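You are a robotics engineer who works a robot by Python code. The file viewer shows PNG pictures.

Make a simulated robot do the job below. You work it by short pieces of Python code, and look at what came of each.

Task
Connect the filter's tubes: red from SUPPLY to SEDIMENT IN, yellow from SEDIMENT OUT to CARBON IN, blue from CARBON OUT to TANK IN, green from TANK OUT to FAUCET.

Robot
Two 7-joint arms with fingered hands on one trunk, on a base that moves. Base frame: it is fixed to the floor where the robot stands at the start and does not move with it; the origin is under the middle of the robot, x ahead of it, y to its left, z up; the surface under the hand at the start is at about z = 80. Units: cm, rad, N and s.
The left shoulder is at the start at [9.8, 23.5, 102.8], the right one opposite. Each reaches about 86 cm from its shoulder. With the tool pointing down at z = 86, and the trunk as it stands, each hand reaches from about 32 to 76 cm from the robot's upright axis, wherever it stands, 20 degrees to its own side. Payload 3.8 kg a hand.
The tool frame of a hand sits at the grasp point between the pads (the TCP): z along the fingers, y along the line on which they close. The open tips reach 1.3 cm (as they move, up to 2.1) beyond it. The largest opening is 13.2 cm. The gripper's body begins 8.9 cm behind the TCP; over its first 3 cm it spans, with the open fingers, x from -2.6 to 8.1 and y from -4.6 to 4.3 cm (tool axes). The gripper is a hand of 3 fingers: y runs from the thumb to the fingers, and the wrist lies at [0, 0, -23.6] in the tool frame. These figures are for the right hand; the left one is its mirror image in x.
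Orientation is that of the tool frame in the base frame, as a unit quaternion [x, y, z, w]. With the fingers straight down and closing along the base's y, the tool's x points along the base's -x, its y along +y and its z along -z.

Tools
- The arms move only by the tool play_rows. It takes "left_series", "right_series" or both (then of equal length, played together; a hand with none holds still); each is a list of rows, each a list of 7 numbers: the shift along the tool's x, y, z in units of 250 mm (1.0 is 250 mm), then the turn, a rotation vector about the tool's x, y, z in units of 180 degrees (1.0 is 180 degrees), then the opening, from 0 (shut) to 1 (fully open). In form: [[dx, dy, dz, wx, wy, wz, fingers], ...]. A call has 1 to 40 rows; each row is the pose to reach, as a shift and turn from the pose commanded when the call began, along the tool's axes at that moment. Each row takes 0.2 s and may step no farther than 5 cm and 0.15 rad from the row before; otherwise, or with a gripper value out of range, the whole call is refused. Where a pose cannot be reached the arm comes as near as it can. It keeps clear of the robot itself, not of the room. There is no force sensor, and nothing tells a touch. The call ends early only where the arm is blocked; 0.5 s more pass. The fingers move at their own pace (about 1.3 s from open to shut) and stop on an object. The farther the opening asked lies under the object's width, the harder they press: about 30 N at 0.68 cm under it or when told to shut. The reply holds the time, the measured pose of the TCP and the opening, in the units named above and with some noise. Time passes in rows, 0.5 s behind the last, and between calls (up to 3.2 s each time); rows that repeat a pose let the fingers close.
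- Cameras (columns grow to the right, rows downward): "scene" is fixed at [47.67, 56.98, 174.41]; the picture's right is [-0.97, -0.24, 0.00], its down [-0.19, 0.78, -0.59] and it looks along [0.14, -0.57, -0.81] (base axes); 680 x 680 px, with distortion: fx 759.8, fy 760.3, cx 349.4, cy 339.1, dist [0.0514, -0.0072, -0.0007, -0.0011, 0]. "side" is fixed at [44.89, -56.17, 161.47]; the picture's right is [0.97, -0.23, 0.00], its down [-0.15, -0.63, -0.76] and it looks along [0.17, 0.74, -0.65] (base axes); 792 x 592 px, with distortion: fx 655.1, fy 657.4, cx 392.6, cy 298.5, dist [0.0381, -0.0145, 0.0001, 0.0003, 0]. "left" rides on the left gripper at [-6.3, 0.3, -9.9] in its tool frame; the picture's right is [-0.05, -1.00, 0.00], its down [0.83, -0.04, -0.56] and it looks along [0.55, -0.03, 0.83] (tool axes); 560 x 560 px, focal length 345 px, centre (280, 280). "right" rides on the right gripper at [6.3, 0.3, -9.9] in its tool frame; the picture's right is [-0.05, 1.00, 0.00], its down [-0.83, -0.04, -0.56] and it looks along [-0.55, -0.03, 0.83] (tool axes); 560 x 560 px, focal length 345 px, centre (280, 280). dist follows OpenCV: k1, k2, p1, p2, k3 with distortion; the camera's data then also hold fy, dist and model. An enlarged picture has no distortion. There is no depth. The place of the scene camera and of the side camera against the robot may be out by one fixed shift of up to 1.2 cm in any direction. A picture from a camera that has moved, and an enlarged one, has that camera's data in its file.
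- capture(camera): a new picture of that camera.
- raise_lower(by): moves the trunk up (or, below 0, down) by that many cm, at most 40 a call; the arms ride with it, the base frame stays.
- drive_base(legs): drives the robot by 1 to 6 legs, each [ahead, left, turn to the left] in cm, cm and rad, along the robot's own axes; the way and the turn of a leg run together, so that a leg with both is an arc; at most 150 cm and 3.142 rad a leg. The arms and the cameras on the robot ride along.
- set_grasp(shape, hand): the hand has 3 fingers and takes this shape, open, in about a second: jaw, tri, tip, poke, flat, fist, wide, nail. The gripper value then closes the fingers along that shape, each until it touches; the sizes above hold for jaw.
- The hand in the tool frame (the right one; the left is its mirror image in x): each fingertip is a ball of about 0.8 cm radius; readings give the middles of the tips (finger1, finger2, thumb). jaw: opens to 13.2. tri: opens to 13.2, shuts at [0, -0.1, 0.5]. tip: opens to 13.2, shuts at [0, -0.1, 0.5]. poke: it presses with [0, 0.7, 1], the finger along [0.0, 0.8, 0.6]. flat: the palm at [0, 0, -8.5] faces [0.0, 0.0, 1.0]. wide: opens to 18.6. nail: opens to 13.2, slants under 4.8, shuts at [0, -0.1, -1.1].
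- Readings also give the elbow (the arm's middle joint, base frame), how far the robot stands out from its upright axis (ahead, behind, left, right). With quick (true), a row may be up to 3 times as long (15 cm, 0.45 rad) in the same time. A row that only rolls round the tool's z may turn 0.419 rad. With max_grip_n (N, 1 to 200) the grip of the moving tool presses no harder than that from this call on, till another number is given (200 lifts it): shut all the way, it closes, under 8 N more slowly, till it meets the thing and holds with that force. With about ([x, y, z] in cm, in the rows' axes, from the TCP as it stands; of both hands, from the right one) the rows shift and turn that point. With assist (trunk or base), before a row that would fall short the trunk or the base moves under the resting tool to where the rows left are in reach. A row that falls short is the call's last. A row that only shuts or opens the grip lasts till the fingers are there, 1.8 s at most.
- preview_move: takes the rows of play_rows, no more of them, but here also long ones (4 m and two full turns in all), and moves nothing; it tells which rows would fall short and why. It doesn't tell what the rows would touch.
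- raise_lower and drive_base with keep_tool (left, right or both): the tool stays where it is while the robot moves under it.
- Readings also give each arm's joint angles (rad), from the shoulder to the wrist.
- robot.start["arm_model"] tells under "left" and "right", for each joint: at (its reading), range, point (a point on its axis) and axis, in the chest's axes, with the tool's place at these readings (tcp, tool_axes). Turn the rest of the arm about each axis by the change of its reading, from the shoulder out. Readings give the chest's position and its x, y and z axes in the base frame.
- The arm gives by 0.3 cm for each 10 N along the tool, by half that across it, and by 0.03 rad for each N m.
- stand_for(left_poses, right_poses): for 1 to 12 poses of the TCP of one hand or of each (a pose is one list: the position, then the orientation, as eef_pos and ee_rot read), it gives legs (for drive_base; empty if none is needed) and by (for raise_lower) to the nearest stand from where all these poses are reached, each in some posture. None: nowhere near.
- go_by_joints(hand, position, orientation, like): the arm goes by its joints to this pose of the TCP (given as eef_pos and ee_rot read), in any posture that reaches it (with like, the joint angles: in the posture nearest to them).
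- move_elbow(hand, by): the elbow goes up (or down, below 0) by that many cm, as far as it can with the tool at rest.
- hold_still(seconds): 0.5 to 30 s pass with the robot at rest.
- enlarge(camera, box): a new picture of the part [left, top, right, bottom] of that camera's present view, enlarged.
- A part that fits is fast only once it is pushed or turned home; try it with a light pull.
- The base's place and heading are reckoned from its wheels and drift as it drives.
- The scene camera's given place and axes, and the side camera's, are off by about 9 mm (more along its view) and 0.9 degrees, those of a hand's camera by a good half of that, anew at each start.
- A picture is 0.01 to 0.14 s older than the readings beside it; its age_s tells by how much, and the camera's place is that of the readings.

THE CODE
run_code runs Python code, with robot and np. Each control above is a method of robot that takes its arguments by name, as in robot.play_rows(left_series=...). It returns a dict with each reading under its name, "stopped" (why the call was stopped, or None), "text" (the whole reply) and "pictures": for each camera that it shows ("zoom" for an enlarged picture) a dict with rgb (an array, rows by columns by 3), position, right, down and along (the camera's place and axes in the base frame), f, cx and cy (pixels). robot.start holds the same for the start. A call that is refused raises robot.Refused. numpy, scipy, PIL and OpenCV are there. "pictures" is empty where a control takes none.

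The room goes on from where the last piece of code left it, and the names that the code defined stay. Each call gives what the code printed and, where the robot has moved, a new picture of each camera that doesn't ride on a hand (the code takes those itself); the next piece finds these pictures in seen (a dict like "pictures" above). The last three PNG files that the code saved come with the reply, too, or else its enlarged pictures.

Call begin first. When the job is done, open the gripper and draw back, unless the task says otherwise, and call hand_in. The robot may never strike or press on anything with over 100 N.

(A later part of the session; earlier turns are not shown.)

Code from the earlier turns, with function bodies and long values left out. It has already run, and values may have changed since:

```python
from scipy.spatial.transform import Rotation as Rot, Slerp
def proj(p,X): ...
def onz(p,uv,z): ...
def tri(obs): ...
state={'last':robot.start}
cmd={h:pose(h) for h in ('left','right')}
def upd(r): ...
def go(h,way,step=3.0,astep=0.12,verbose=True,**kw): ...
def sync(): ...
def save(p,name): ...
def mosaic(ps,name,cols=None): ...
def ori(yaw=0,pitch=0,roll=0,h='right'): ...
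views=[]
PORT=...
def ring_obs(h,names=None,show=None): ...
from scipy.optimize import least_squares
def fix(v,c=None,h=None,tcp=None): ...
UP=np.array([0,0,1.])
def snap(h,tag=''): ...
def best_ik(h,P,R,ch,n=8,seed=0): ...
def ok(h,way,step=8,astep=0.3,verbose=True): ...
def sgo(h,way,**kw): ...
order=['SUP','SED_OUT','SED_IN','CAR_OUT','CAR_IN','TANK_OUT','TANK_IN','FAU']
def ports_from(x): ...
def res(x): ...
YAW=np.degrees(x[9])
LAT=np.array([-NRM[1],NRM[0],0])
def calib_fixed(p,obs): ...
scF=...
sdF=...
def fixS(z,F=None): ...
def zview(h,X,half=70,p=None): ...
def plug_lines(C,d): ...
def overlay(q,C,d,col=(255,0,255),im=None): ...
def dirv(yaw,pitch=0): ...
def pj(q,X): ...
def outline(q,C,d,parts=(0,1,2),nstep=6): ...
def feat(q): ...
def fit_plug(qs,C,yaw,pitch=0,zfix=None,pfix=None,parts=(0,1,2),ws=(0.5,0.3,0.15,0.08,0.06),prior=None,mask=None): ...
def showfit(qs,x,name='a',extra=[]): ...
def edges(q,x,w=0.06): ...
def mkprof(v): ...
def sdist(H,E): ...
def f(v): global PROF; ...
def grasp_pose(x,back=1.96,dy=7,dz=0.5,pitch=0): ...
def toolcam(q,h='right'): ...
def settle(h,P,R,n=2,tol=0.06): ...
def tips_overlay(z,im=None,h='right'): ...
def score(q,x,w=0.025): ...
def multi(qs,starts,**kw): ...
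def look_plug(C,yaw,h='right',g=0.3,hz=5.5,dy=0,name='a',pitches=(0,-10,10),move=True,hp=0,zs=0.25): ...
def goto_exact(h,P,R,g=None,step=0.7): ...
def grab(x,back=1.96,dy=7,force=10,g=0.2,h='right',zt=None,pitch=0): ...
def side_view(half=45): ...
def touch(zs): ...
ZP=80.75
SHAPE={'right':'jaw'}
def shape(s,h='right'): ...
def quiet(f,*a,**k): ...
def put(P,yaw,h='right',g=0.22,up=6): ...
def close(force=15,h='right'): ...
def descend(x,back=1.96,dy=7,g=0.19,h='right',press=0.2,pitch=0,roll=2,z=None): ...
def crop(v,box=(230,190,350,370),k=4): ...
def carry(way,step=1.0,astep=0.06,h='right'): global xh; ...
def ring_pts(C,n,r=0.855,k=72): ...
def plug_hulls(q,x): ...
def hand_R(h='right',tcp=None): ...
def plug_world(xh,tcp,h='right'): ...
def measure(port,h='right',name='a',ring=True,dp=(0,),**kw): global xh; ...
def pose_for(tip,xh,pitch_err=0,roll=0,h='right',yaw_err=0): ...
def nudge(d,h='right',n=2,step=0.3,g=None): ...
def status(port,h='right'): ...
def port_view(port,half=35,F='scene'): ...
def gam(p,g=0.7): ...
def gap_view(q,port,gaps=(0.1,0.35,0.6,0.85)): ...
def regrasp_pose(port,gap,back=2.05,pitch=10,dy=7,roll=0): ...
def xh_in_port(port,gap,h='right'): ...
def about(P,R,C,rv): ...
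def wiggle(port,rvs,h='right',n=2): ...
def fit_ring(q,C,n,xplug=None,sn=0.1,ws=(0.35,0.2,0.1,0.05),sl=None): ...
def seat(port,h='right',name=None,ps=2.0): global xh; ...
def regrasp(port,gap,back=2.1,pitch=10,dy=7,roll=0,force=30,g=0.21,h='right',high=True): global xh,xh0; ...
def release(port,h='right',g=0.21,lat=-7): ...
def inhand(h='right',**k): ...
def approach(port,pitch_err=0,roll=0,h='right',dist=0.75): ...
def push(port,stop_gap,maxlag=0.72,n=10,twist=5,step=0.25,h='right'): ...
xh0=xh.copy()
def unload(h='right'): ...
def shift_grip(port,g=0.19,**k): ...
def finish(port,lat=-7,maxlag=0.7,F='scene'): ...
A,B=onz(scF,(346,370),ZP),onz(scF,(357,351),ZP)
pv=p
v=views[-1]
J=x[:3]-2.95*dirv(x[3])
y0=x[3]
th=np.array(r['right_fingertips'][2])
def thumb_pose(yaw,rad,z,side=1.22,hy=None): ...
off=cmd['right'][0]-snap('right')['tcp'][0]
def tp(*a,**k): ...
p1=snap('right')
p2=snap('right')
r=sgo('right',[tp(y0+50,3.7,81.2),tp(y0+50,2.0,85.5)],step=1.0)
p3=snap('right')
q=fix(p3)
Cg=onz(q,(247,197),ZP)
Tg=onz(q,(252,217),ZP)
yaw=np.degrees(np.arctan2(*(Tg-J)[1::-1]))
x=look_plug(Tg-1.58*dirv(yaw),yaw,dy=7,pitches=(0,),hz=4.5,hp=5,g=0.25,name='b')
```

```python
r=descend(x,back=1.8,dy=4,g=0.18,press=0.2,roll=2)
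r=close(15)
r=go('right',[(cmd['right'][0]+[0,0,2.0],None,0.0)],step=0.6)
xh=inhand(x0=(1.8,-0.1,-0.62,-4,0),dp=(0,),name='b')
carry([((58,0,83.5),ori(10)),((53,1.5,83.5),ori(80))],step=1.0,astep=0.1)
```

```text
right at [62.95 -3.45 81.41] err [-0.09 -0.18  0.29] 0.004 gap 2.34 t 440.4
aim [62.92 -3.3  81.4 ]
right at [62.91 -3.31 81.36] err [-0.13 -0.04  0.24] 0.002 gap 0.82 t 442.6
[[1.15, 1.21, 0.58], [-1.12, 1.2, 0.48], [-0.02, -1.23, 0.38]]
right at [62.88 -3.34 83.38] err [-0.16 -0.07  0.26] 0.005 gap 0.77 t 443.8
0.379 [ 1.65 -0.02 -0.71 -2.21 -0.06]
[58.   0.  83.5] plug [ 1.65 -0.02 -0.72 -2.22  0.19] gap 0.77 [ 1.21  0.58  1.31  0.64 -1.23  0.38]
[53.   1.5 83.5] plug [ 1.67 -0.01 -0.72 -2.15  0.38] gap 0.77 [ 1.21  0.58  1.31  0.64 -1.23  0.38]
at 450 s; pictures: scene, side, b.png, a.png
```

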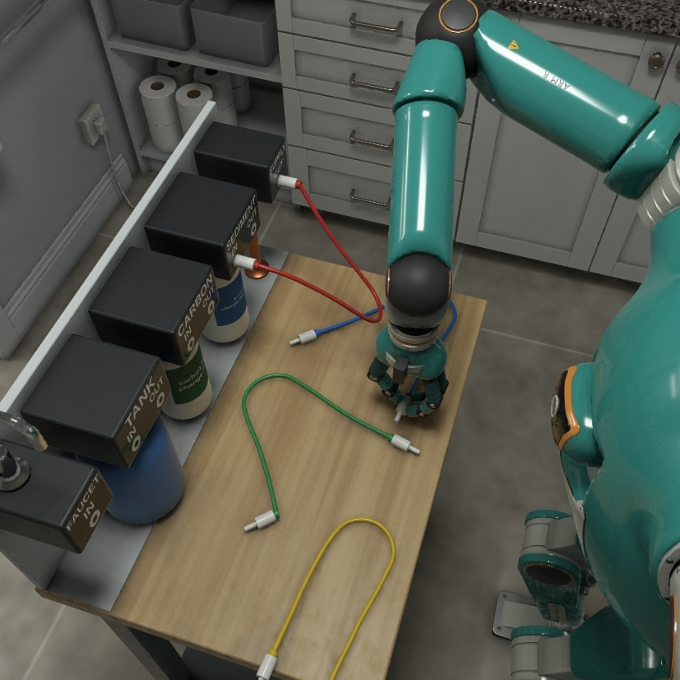

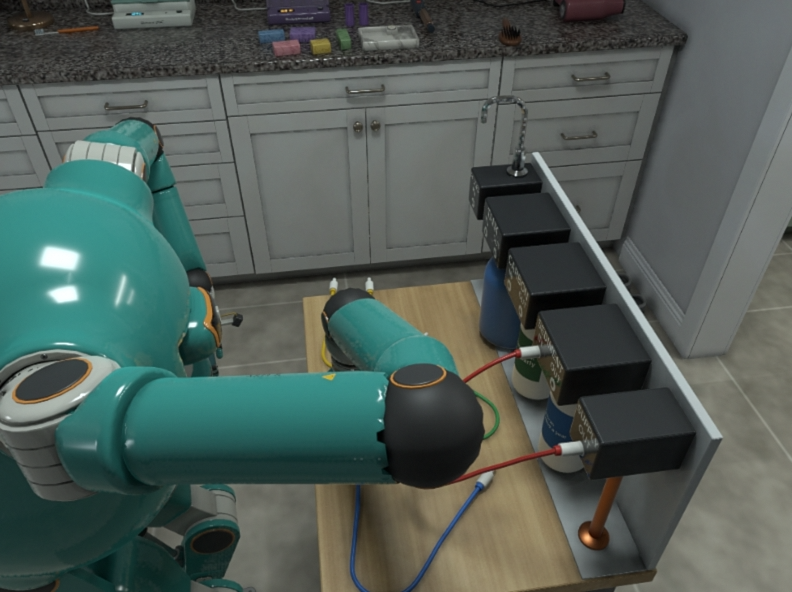

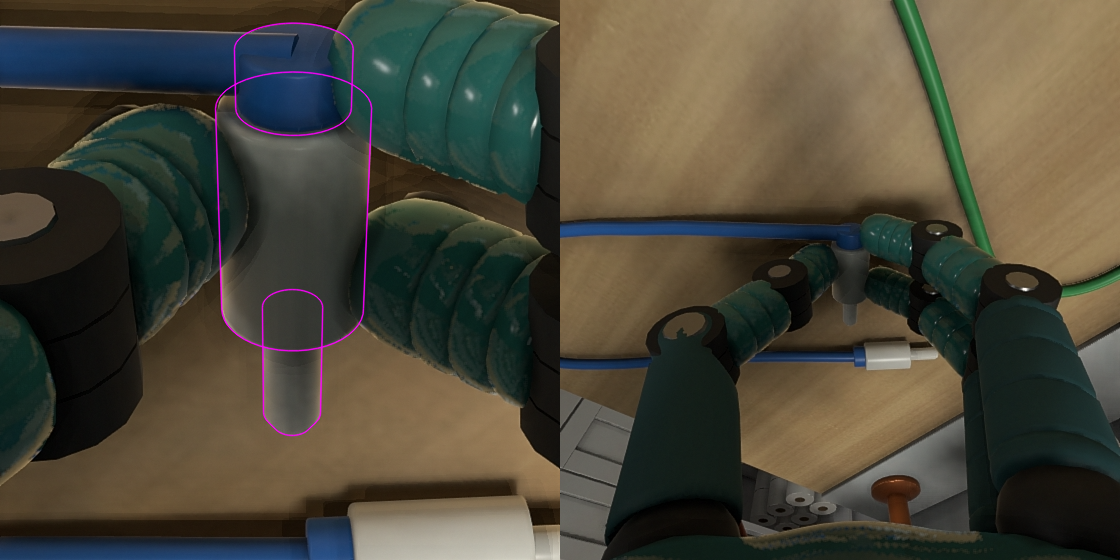

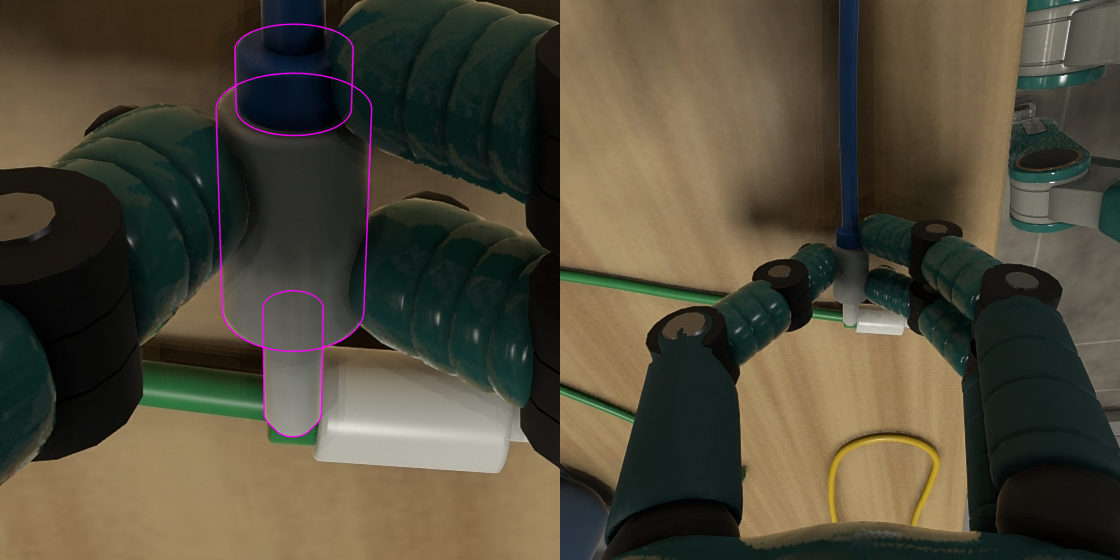

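```python
put((50.8,1.0),100,up=8)
r=sgo('right',[((54,20,92),ori(90),0.3),((54,33,90),ori(90),0.45)],verbose=False)
p=snap('right'); save(p,'a'); q=fix(p)
print(state['last']['right_joint angles'])
```

```text
right at [50.6   0.84 89.54] err [-0.2  -0.16  0.09] 0.007 gap 3.09 t 454.9
[2.262, 0.01, -1.543, 1.185, 1.894, -1.349, -1.555]
at 458 s; pictures: scene, side, a.png
```

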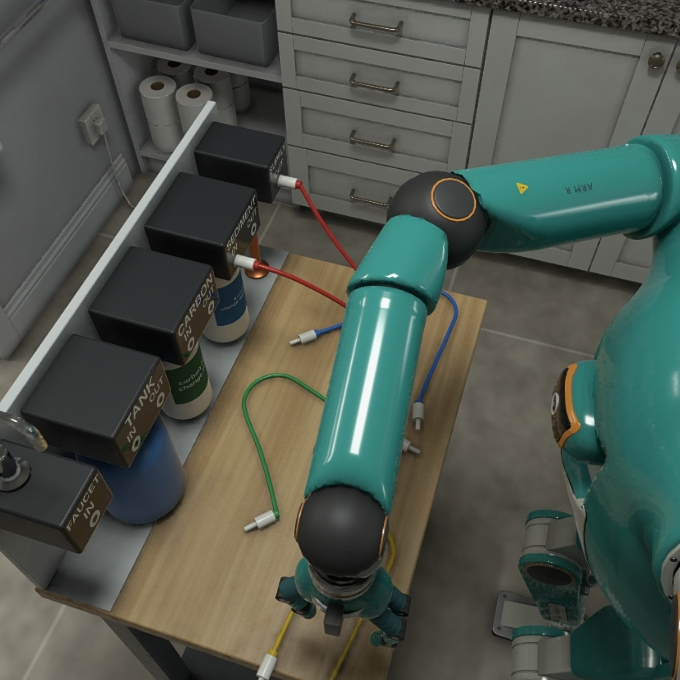

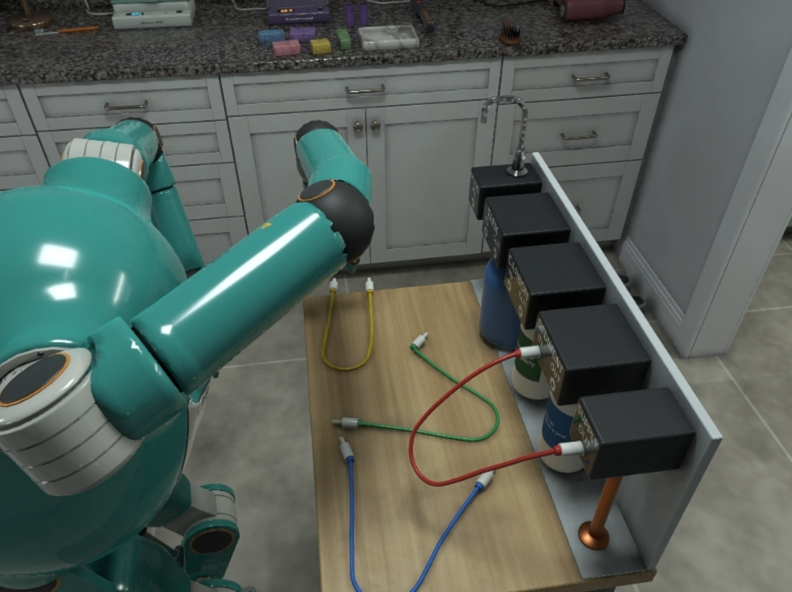

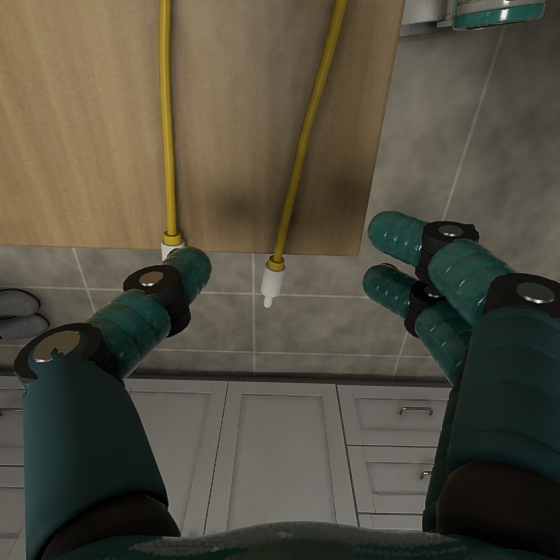

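```python
print(onz(q,(173,240),80.7),onz(q,(276,263),80.4),onz(q,(268,306),80.2))
r=sgo('right',[((56,12,104),ori(20,10),0.8)],verbose=False)
r=upd(robot.drive_base(legs=[[2.5,11,0]])); sync(); print(r['robot x, y, heading'],r['stopped'],r['stands out'],r['chest position'])
n0=len(views)
for P,o in [((68,28,103),(0,15,0)),((69,20,102),(-5,5,0)),((66,22,102),(20,35,0)),((68,12,103),(-15,20,0)),((69,8,103),(-5,0,0)),((67,2,107),(-15,10,0)),((67,-9,107),(-5,5,0))]:
    r=sgo('right',[(P,ori(*o),0.8)],verbose=False); p=ring_obs('right',[k for k in order if k not in('SUP','SED_IN')])
new2=views[n0:]
def relocalize(vs):
    P0=dict(PORT); O=P0['CAR_IN']
    def mk(x):
        Q=Rot.from_euler('z',x[3]); PP={k:O+Q.apply(v-O)+x[:3] for k,v in P0.items()}
        for i,k in enumerate(['TANK_OUT','TANK_IN','FAU']): PP[k]=PP[k]+x[4+i]*LAT
        return PP
    def res(x):
        PP=mk(x); out=[]
        for v in vs:
            q=fix(v)
            for k,o in v['rings'].items(): out+=list((proj(q,PP[k])-o['uv'])*np.linalg.norm(q['position']-PP[k])/q['f']/0.05)
        return np.r_[out,x[3]/0.01,x[4:6]/0.03,x[6]/0.3]
    s=least_squares(res,np.zeros(7),x_scale='jac'); print('rms',np.sqrt(np.mean(s.fun**2)),s.x[:3],np.degrees(s.x[3]),s.x[4:]); return mk(s.x),np.degrees(s.x[3]),s.x[:3]
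PP,dy_,sh=relocalize(new2)
```

```text
[61.38 36.21 80.7 ] [54.71 38.47 80.4 ] [55.54 42.39 80.2 ]
[20.4, 20.12, -0.001] None [41.6, 28.0, 61.7, 34.5] [22.96, 20.69, 111.92]
{'TANK_OUT': array([130.24, 355.4 ]), 'TANK_IN': array([217.4 , 355.95]), 'FAU': array([348.58, 356.8 ])}
{'CAR_IN': array([132.91, 385.89]), 'TANK_OUT': array([266.52, 380.85]), 'TANK_IN': array([364.84, 377.2 ])}
{'TANK_OUT': array([166.56, 311.18]), 'TANK_IN': array([248.1 , 317.67]), 'FAU': array([350.07, 325.8 ])}
{'CAR_OUT': array([212.88, 340.45]), 'CAR_IN': array([295.62, 330.44]), 'TANK_OUT': array([423.27, 315.  ])}
{'CAR_OUT': array([239.21, 370.67]), 'CAR_IN': array([339.01, 366.8 ])}
{'SED_OUT': array([178.5 , 327.61]), 'CAR_OUT': array([360.45, 298.51])}
{'SED_OUT': array([302.42, 315.01])}
rms 2.0019766641652246 [-0.15 -0.2   0.08] 0.30995226494825895 [-0.01 -0.02 -0.14]
at 472 s; pictures: scene, side, 896_zoom.png, 900_zoom.png, 901_zoom.png
```

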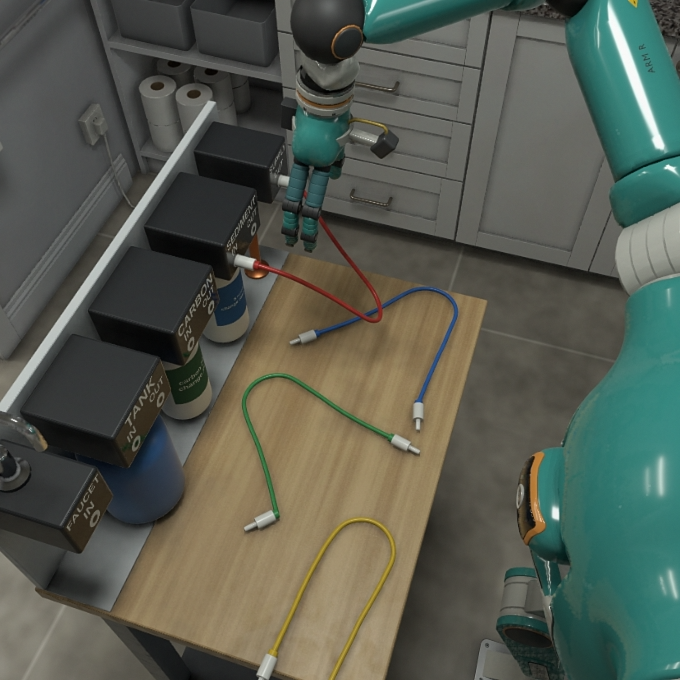

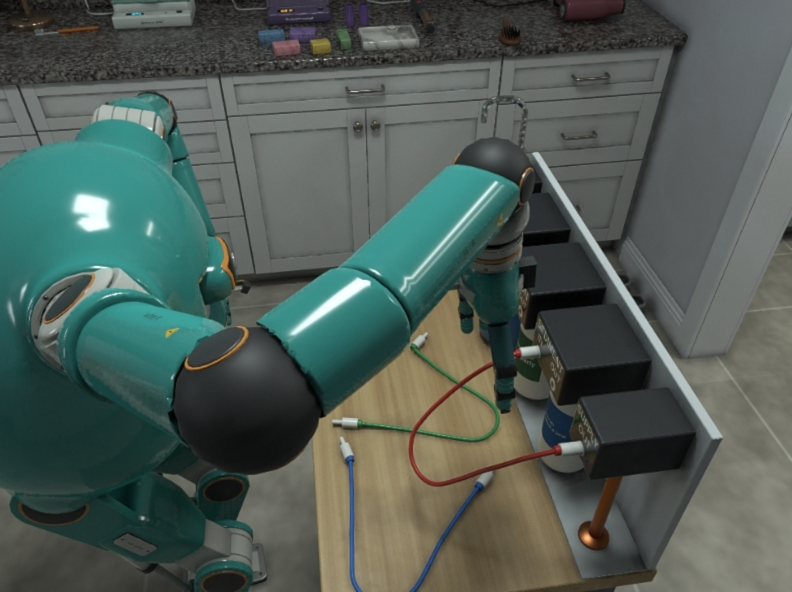

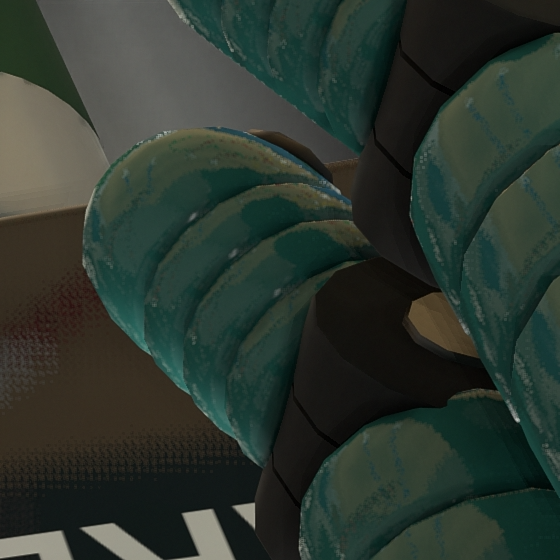

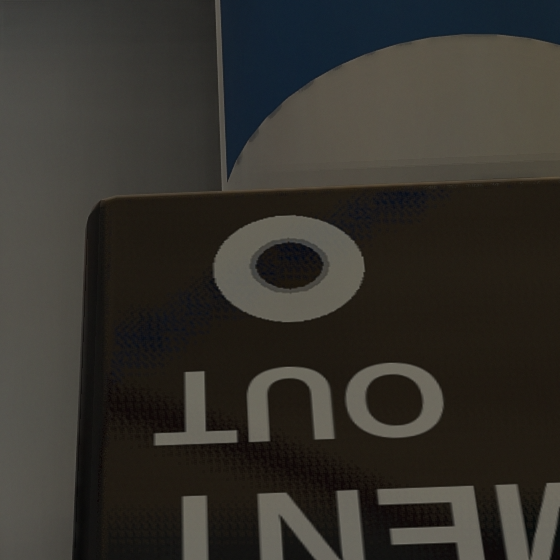

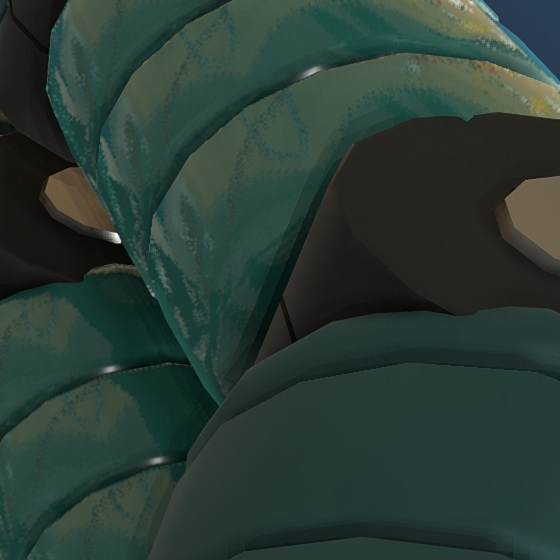

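```python
PORT.update(PP); YAW+=dy_; NRM=dirv(YAW); LAT=dirv(YAW+90); Bp=np.array([NRM,LAT,UP])
r=sgo('right',[((62,10,104),ori(30,5),0.3),((61,30,94),ori(90),0.3)],verbose=False)
shape('nail'); r=go('right',[(None,None,0.28)],verbose=False)
x=look_plug((61.3,38.5,80.7),90,dy=7,pitches=(0,-8),hz=4.5,zs=0.35); print(state['last']['right_joint angles'])
```

```text
0.265 [61.9  38.28 80.93 80.69 -0.43]
0.264 [61.9  38.27 80.95 80.65 -0.15]
0.261 [61.9  38.27 80.93 80.8  -1.37]
[2.15, 0.175, -1.653, 1.325, 1.827, -1.244, -1.726]
at 480 s; pictures: scene, side, a.png
```

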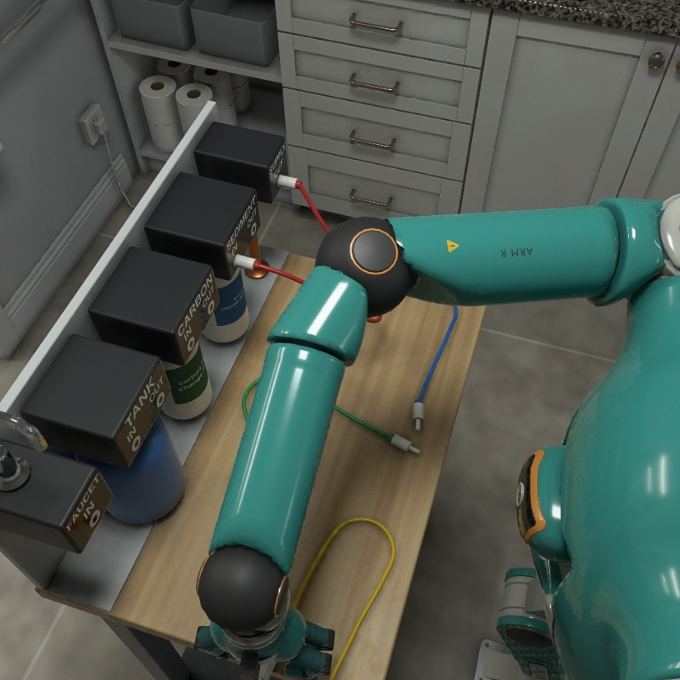

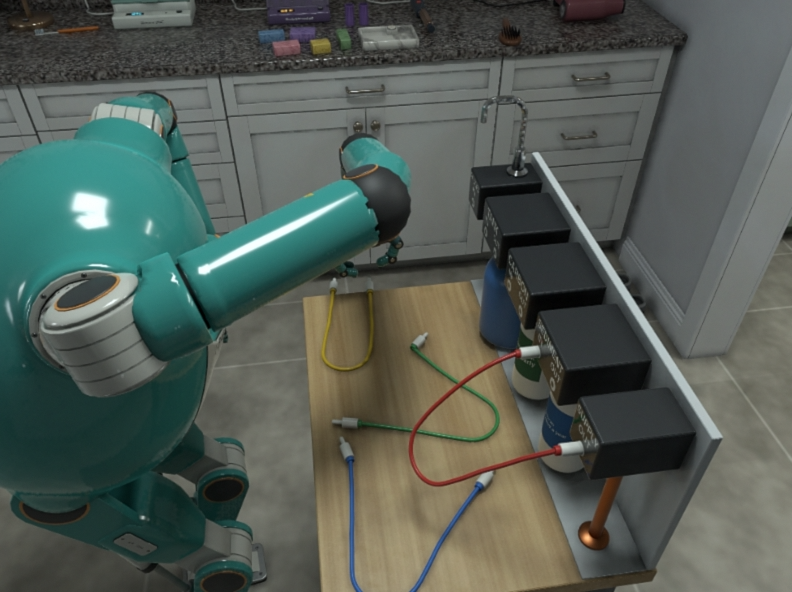

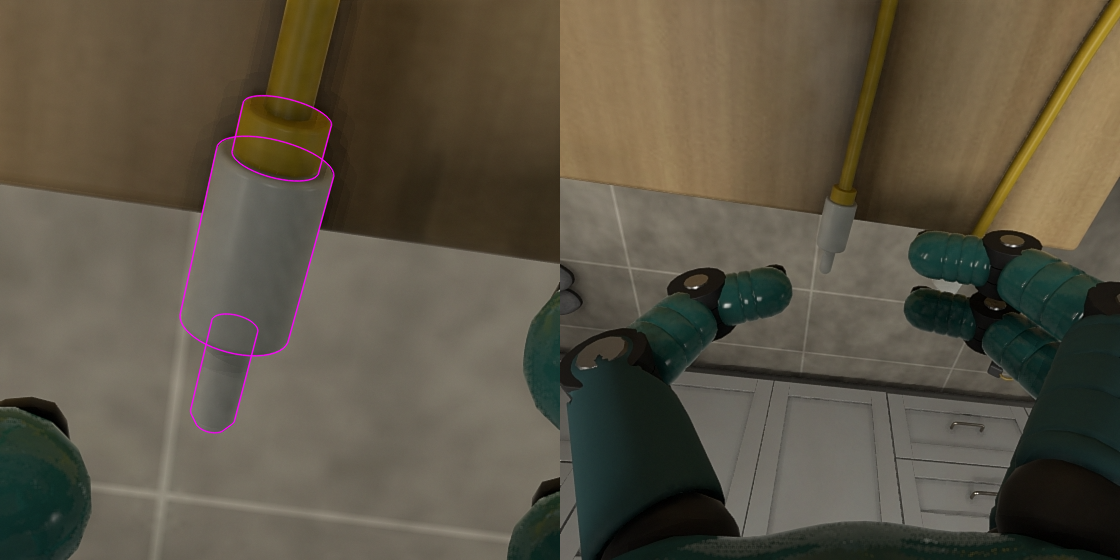

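```python
def pick(x,back=1.93,name='b',force=25,g=0.19,dy=7,**k):
    global xh
    descend(x,back=back,dy=dy,g=g,press=0.2,roll=0 if SHAPE['right']=='nail' else 2,**k)
    xh=quiet(inhand,x0=(back,-0.25,1.05 if SHAPE['right']=='nail' else -0.65,-dy,x[4]),dp=(0,),name=None); print('before closing',xh)
    d=np.array([xh[0]-(back+0.02),0,0])
    if 0.1<abs(d[0])<0.5:
        go('right',[(cmd['right'][0]+[0,0,0.35],None,None),(cmd['right'][0]+[0,0,0.35]+hand_R().apply(d),None,None),(cmd['right'][0]+hand_R().apply(d),None,None,2)],verbose=False)
    close(15)
    go('right',[(cmd['right'][0]+[0,0,2.4],None,0.0)],step=0.6,verbose=False)
    r=go('right',[(None,None,0.0,3)],max_grip_n=force); print(r['right_fingertips'])
    xh=inhand(name=name)
pick(x)
```

```text
right at [61.58 36.41 79.64] err [-0.12  0.03  0.1 ] 0.001 gap 2.53 t 482.9
aim [61.61 36.37 79.6 ]
before closing [ 1.93 -0.26  1.05 -7.02  0.03]
right at [61.66 36.57 79.5 ] err [-0.04  0.19 -0.04] 0.001 gap 1.29 t 484.9
[[1.2, 1.3, -1.26], [-1.12, 1.33, -1.26], [0.06, -1.12, -1.35]]
right at [61.63 36.41 81.84] err [-0.07  0.03 -0.1 ] 0.001 gap 0.92 t 486.8
[[1.25, 1.28, -1.08], [-1.16, 1.39, -1.11], [0.03, -1.21, -1.32]]
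0.286 [ 1.99 -0.17  1.01 -6.97  0.85]
0.286 [ 1.99 -0.17  1.01 -6.97  0.9 ]
0.286 [ 1.99 -0.17  1.01 -6.96  0.88]
at 487 s; pictures: scene, side, b.png
```

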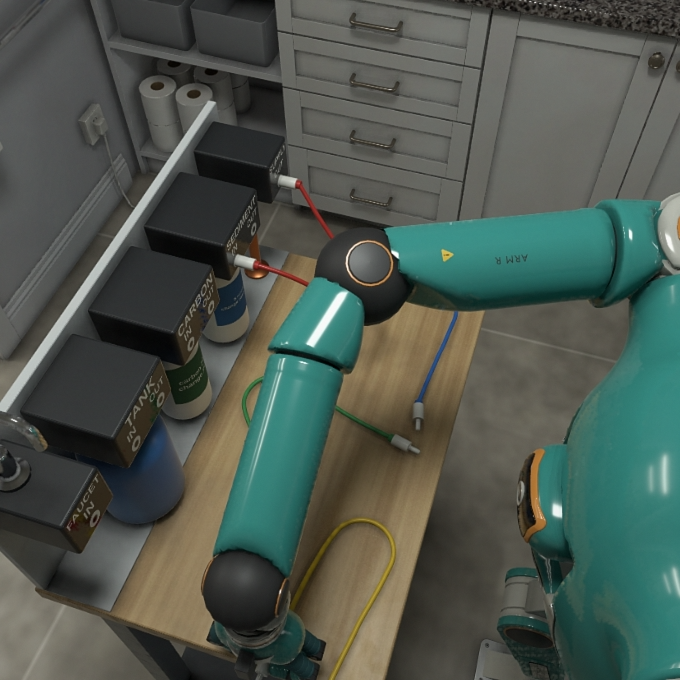

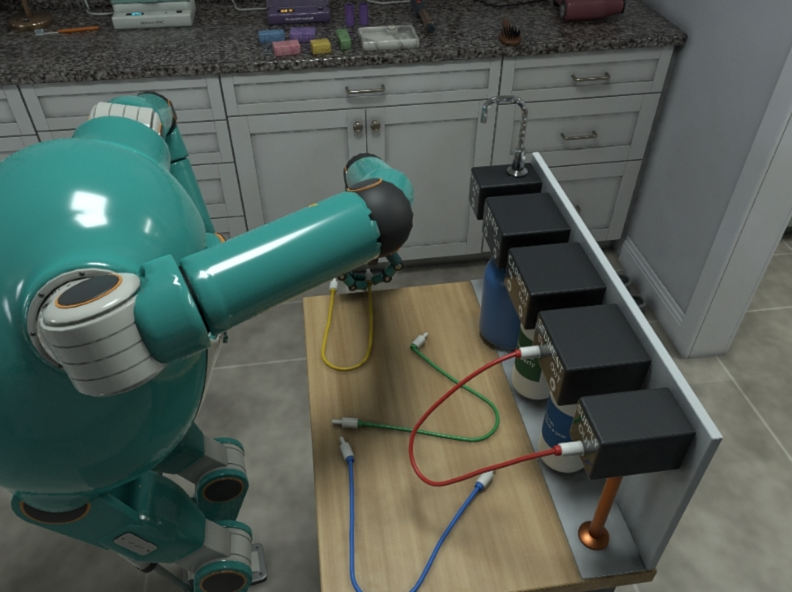

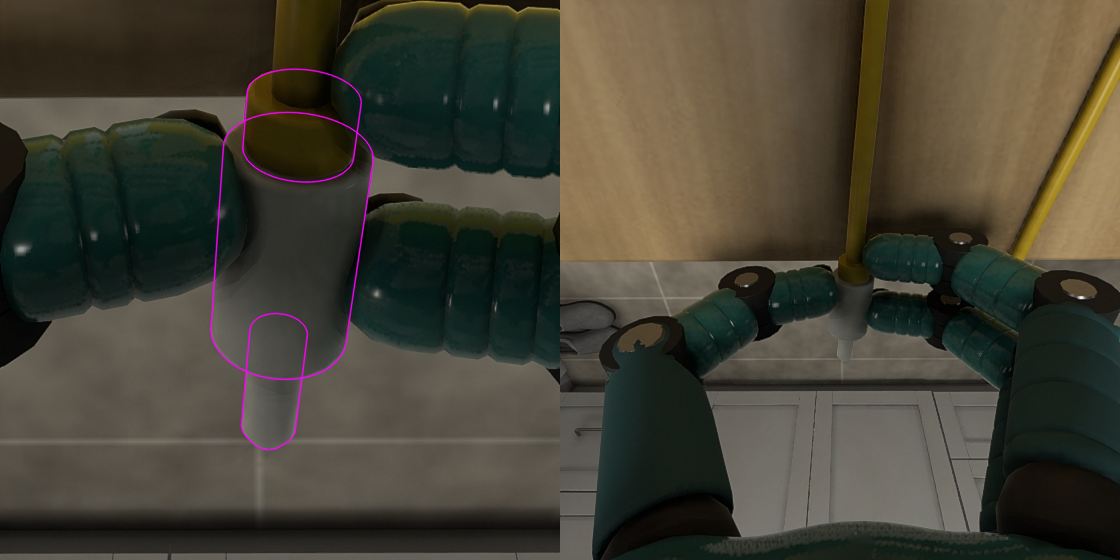

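```python
carry([((66,30,85),ori(50)),((68,22,89),ori(20)),((68,13,95),ori(5)),((68,6,101),ori(0))])
```

```text
[66 30 85] plug [ 2.03 -0.16  0.96 -6.88  1.16] gap 0.91 [ 1.28 -1.08  1.39 -1.11 -1.21 -1.32]
[68 22 89] plug [ 2.   -0.17  1.01 -7.22  1.51] gap 0.91 [ 1.28 -1.08  1.39 -1.11 -1.21 -1.32]
[68 13 95] plug [ 2.02 -0.17  1.02 -7.34  2.08] gap 0.91 [ 1.28 -1.08  1.39 -1.11 -1.21 -1.32]
[ 68   6 101] plug [ 1.98 -0.18  1.06 -7.61  1.86] gap 0.9 [ 1.28 -1.08  1.39 -1.11 -1.21 -1.32]
at 497 s; pictures: scene, side, a.png
```

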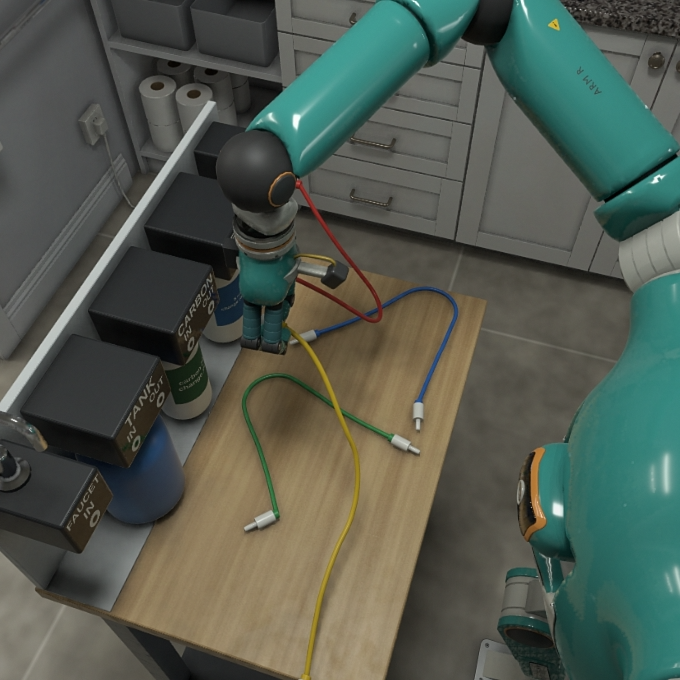

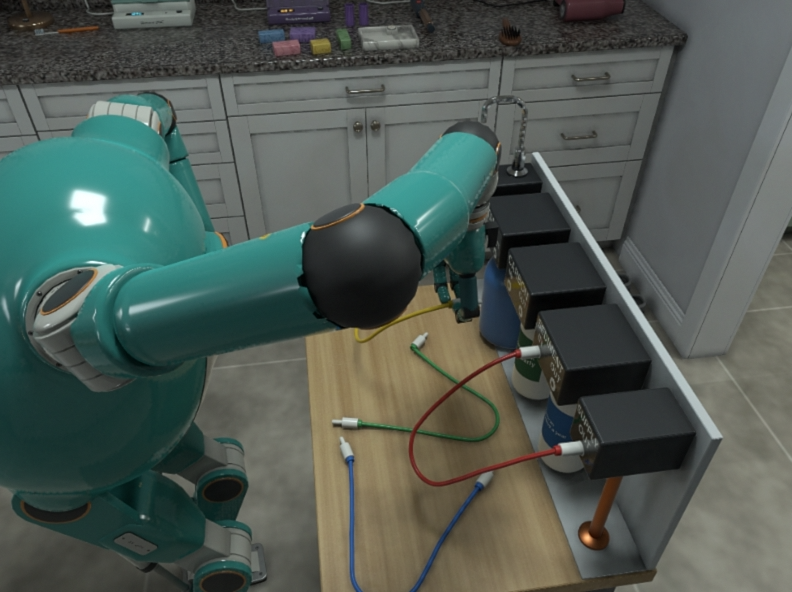

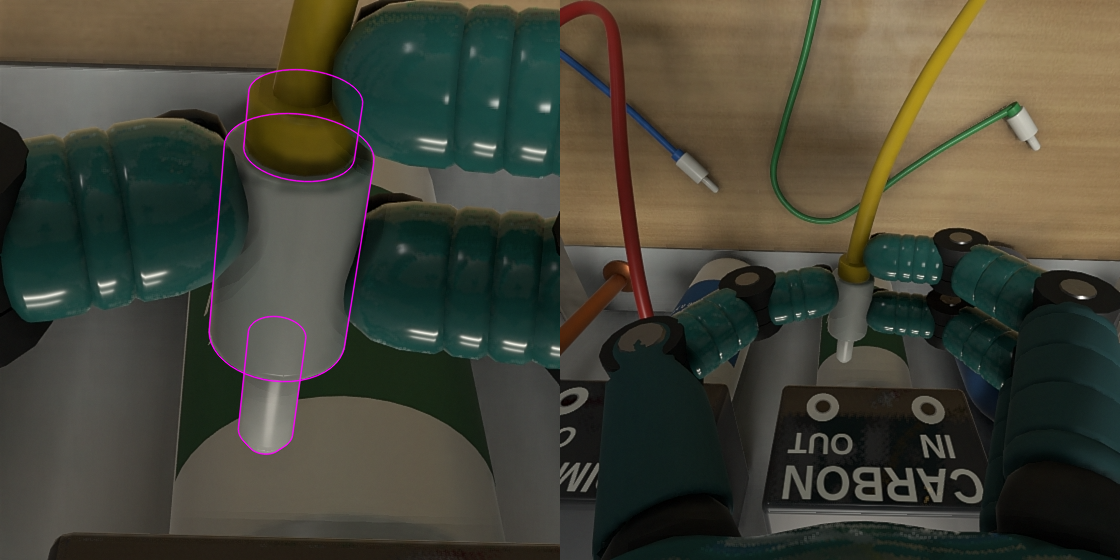

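```python
carry([((68,0,103),ori(0)),((68,-8,102.5),ori(2,0,12))])
e,C,xw=approach('SED_OUT',roll=12)
```

```text
[ 68   0 103] plug [ 2.03 -0.19  1.14 -7.95  6.04] gap 0.83 [ 1.18 -1.1   1.39 -1.11 -1.21 -1.32]
[ 68.   -8.  102.5] plug [ 2.04 -0.2   1.17 -8.05  8.12] gap 0.83 [ 1.18 -1.1   1.39 -1.11 -1.21 -1.32]
in hand [ 2.05 -0.2   1.15 -8.01  8.07] | axis err yaw 0.0 pitch -0.1 | tip-port (in,left,up) [-0.77  0.02  0.11] | ring-model [ 0.21  0.03 -0.09] [65, 0.0034362373008979988]
at 510 s; pictures: scene, side, a.png
```

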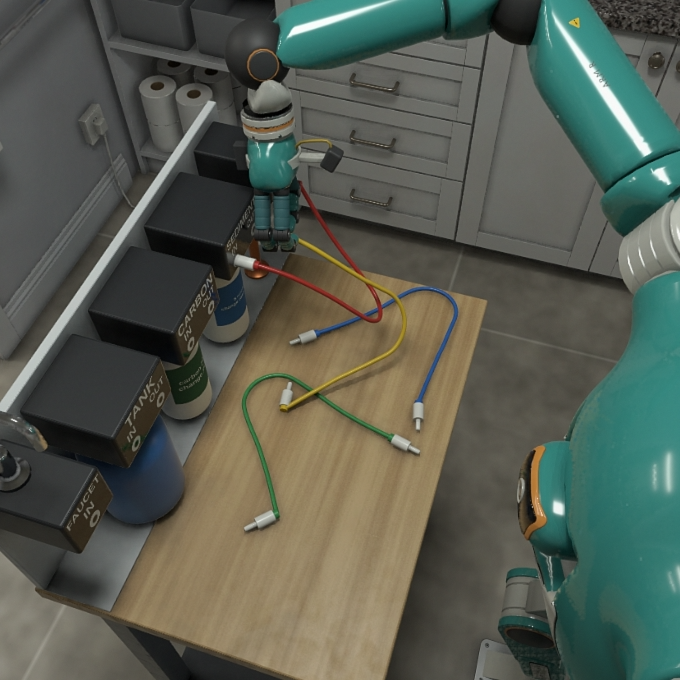

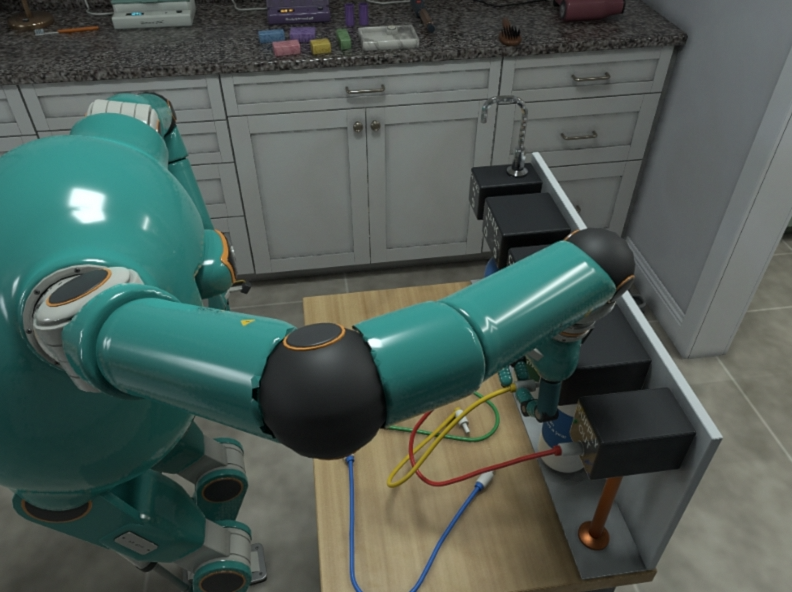

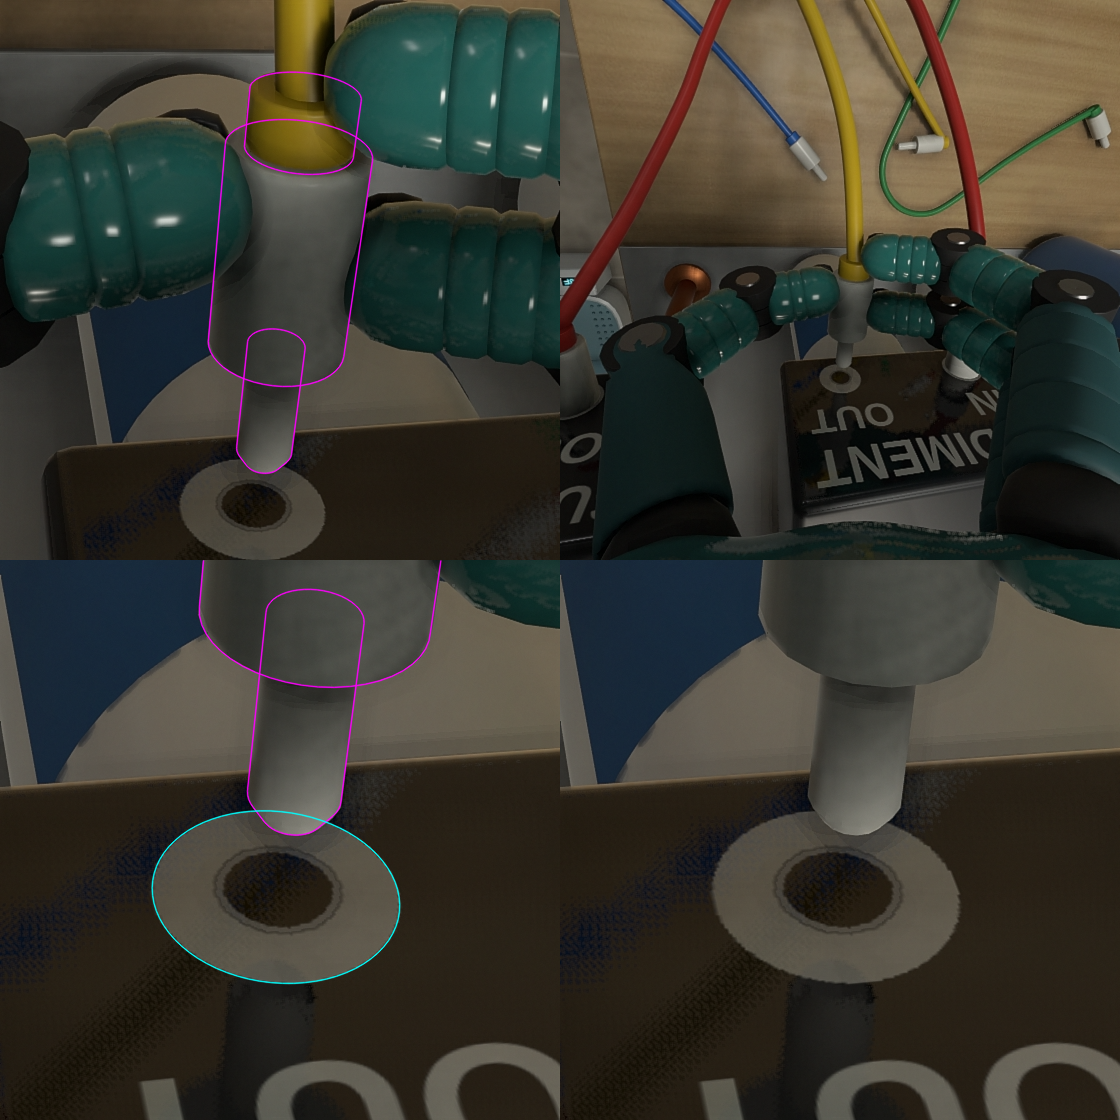

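```python
def enter(port,e,C):
    global xh0
    PORT[port]=PORT[port]+0.7*(C-PORT[port]); xh0=xh.copy()
    nudge((-e[0]-0.3,-e[1],-e[2])); ims=[gam(status(port))]
    nudge((0.42,0,0)); ims.append(gam(status(port)))
    nudge((0.3,0,0)); ims.append(seat(port)); print('lag0',state['lag0']); return ims
ims=enter('SED_OUT',e,C)
if state['lag'][0]-state['lag0'][0]>-0.25 and state['gap']<1.35:
    ims+=push('SED_OUT',0.68)[-3:]
mosaic(ims,'a',3)
```

```text
tip (if no slip) [-0.28 -0.05 -0.09] lag [-0.09 -0.02 -0.06] gap 0.83
tip (if no slip) [ 0.15  0.06 -0.04] lag [-0.08  0.09 -0.01] gap 0.83
hand [ 2.05 -0.19  1.15 -8.07  7.99] | front-ring [-1.22  0.01  0.03] GAP 1.19 | ring-model [-0.02 -0.06 -0.09] 61 | lag [-0.18 -0.03 -0.03] grip 0.83
lag0 [-0.05  0.04  0.  ]
hand [ 2.03 -0.21  1.15 -8.34  8.05] | front-ring [-1.05  0.02  0.03] GAP 1.03 | ring-model [-0.02  0.04 -0.07] 56 | lag [-0.26  0.1  -0.01] grip 0.76
hand [ 2.03 -0.22  1.15 -8.48  8.07] | front-ring [-0.77  0.02  0.05] GAP 0.74 | ring-model [-0.02 -0.02 -0.15] 42 | lag [-0.23  0.05 -0.09] grip 0.76
hand [ 2.03 -0.2   1.15 -8.15  8.05] | front-ring [-0.64  0.02  0.  ] GAP 0.64 | ring-model [ 0.01 -0.05 -0.08] 40 | lag [-0.32 -0.   -0.06] grip 0.76
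at 524 s; pictures: scene, side, a.png
```

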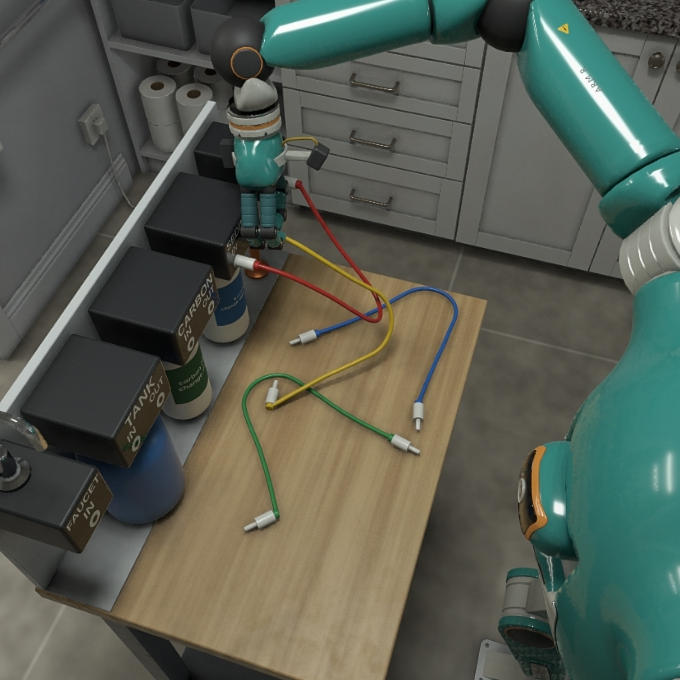

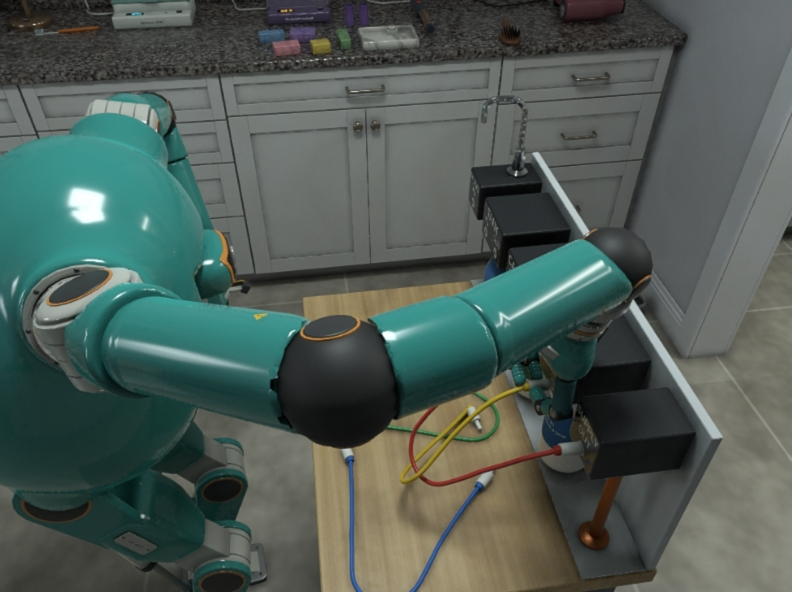

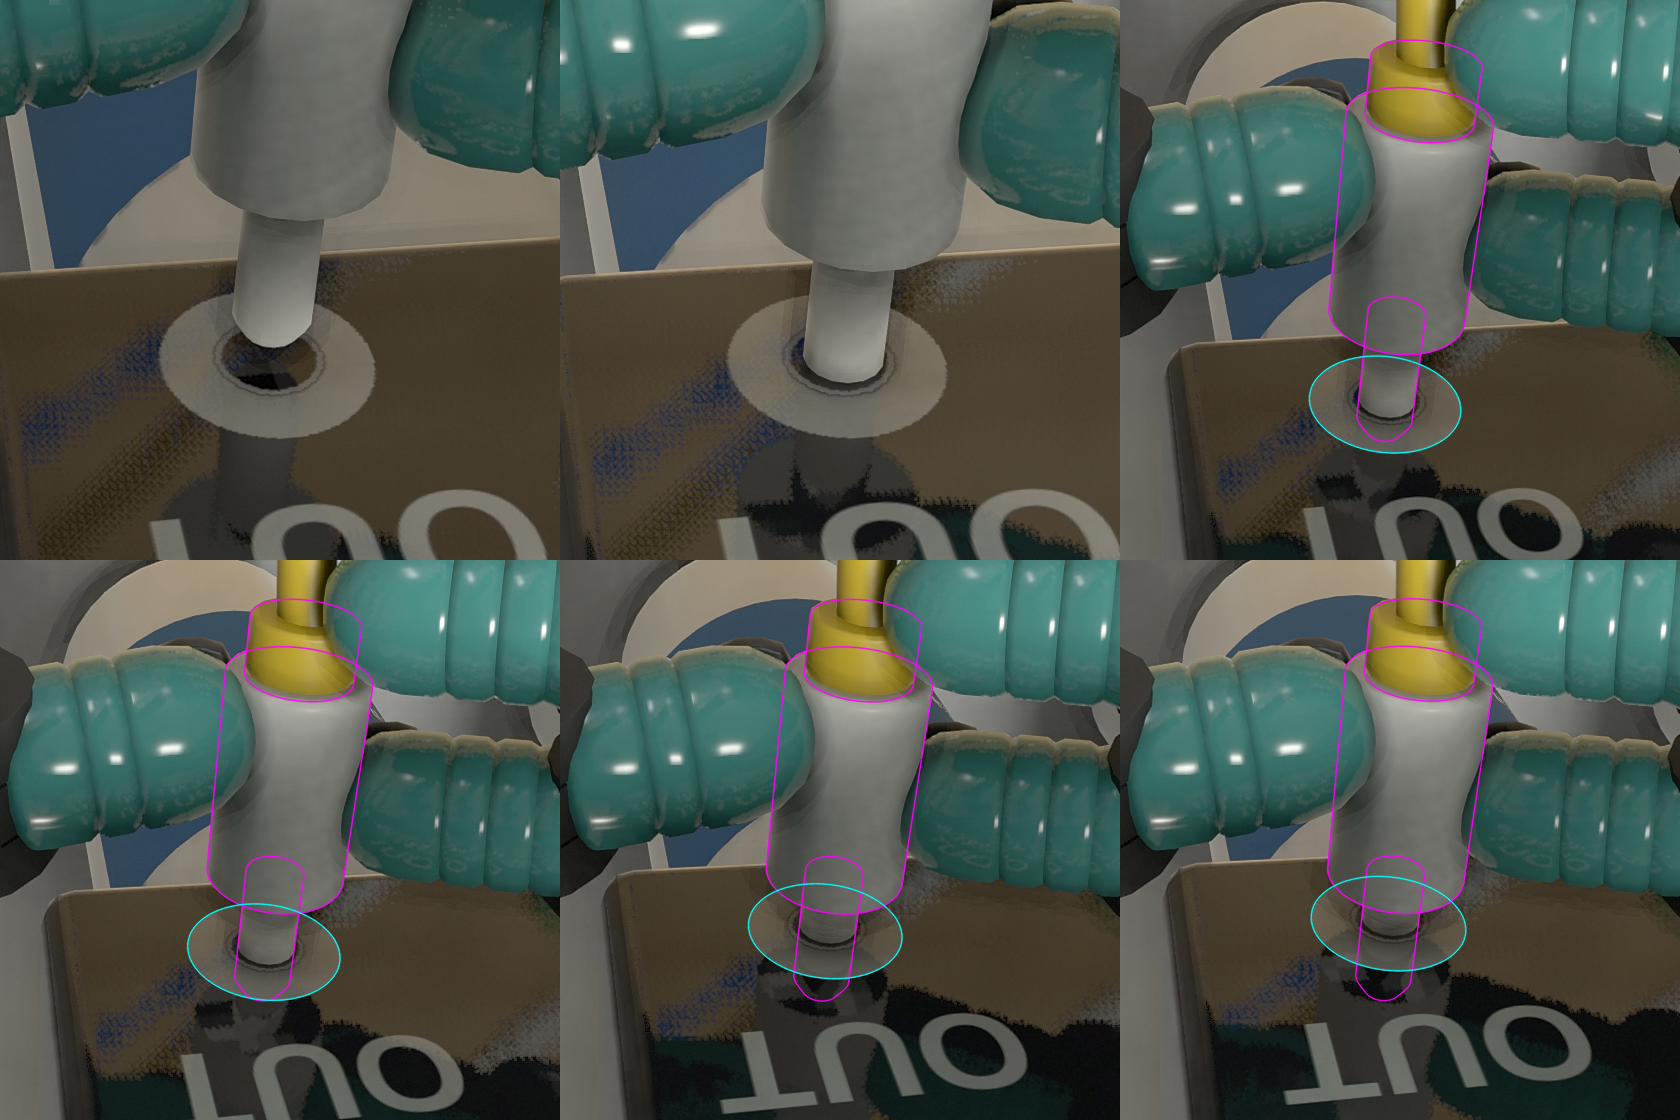

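```python
ims=shift_grip('SED_OUT',back=2.08,pitch=7,roll=15,g=0.18)
ims+=push('SED_OUT',0.03,n=8)
mosaic(ims[:1]+ims[-3:],'a',2)
```

```text
SED_OUT gap 0.67 yaw -0.6 pitch 0.7 ring-model [ 0.   -0.08 -0.15] 39
correct [ 0.07 -0.07 -0.09]
right at [72.97 -8.6  99.35] err [-0.13  0.03  0.01] 0.005 gap 0.9 t 532.1
[[1.18, 1.1, -1.22], [-1.1, 1.17, -1.09], [0.05, -1.27, -1.32]]
xh0 [ 2.12 -0.12  1.12 -6.9  -5.07]
hand [ 2.11 -0.21  1.1  -6.72 -5.51] | front-ring [-0.66 -0.    0.04] GAP 0.62 | ring-model [-0.   -0.08 -0.08] 39 | lag [-0.13 -0.02 -0.09] grip 0.9
hand [ 2.1  -0.19  1.11 -7.05 -5.1 ] | front-ring [-0.66  0.01  0.02] GAP 0.63 | ring-model [-0.   -0.08 -0.07] 39 | lag [-0.36 -0.04 -0.12] grip 0.8
hand [ 2.07 -0.17  1.13 -7.01 -4.67] | front-ring [-0.61 -0.    0.03] GAP 0.58 | ring-model [-0.01  0.04 -0.07] 37 | lag [-0.54  0.07 -0.13] grip 0.8
hand [ 2.04 -0.17  1.13 -7.47 -4.86] | front-ring [-0.36 -0.    0.07] GAP 0.28 | ring-model [-0.01  0.    0.01] 36 | lag [-0.5   0.04 -0.  ] grip 0.81
hand [ 2.05 -0.15  1.13 -7.26 -4.91] | front-ring [-0.08 -0.01  0.05] GAP 0.02 | ring-model [-0.   -0.05 -0.03] 35 | lag [-0.48 -0.06 -0.06] grip 0.83
at 542 s; pictures: scene, side, a.png
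```

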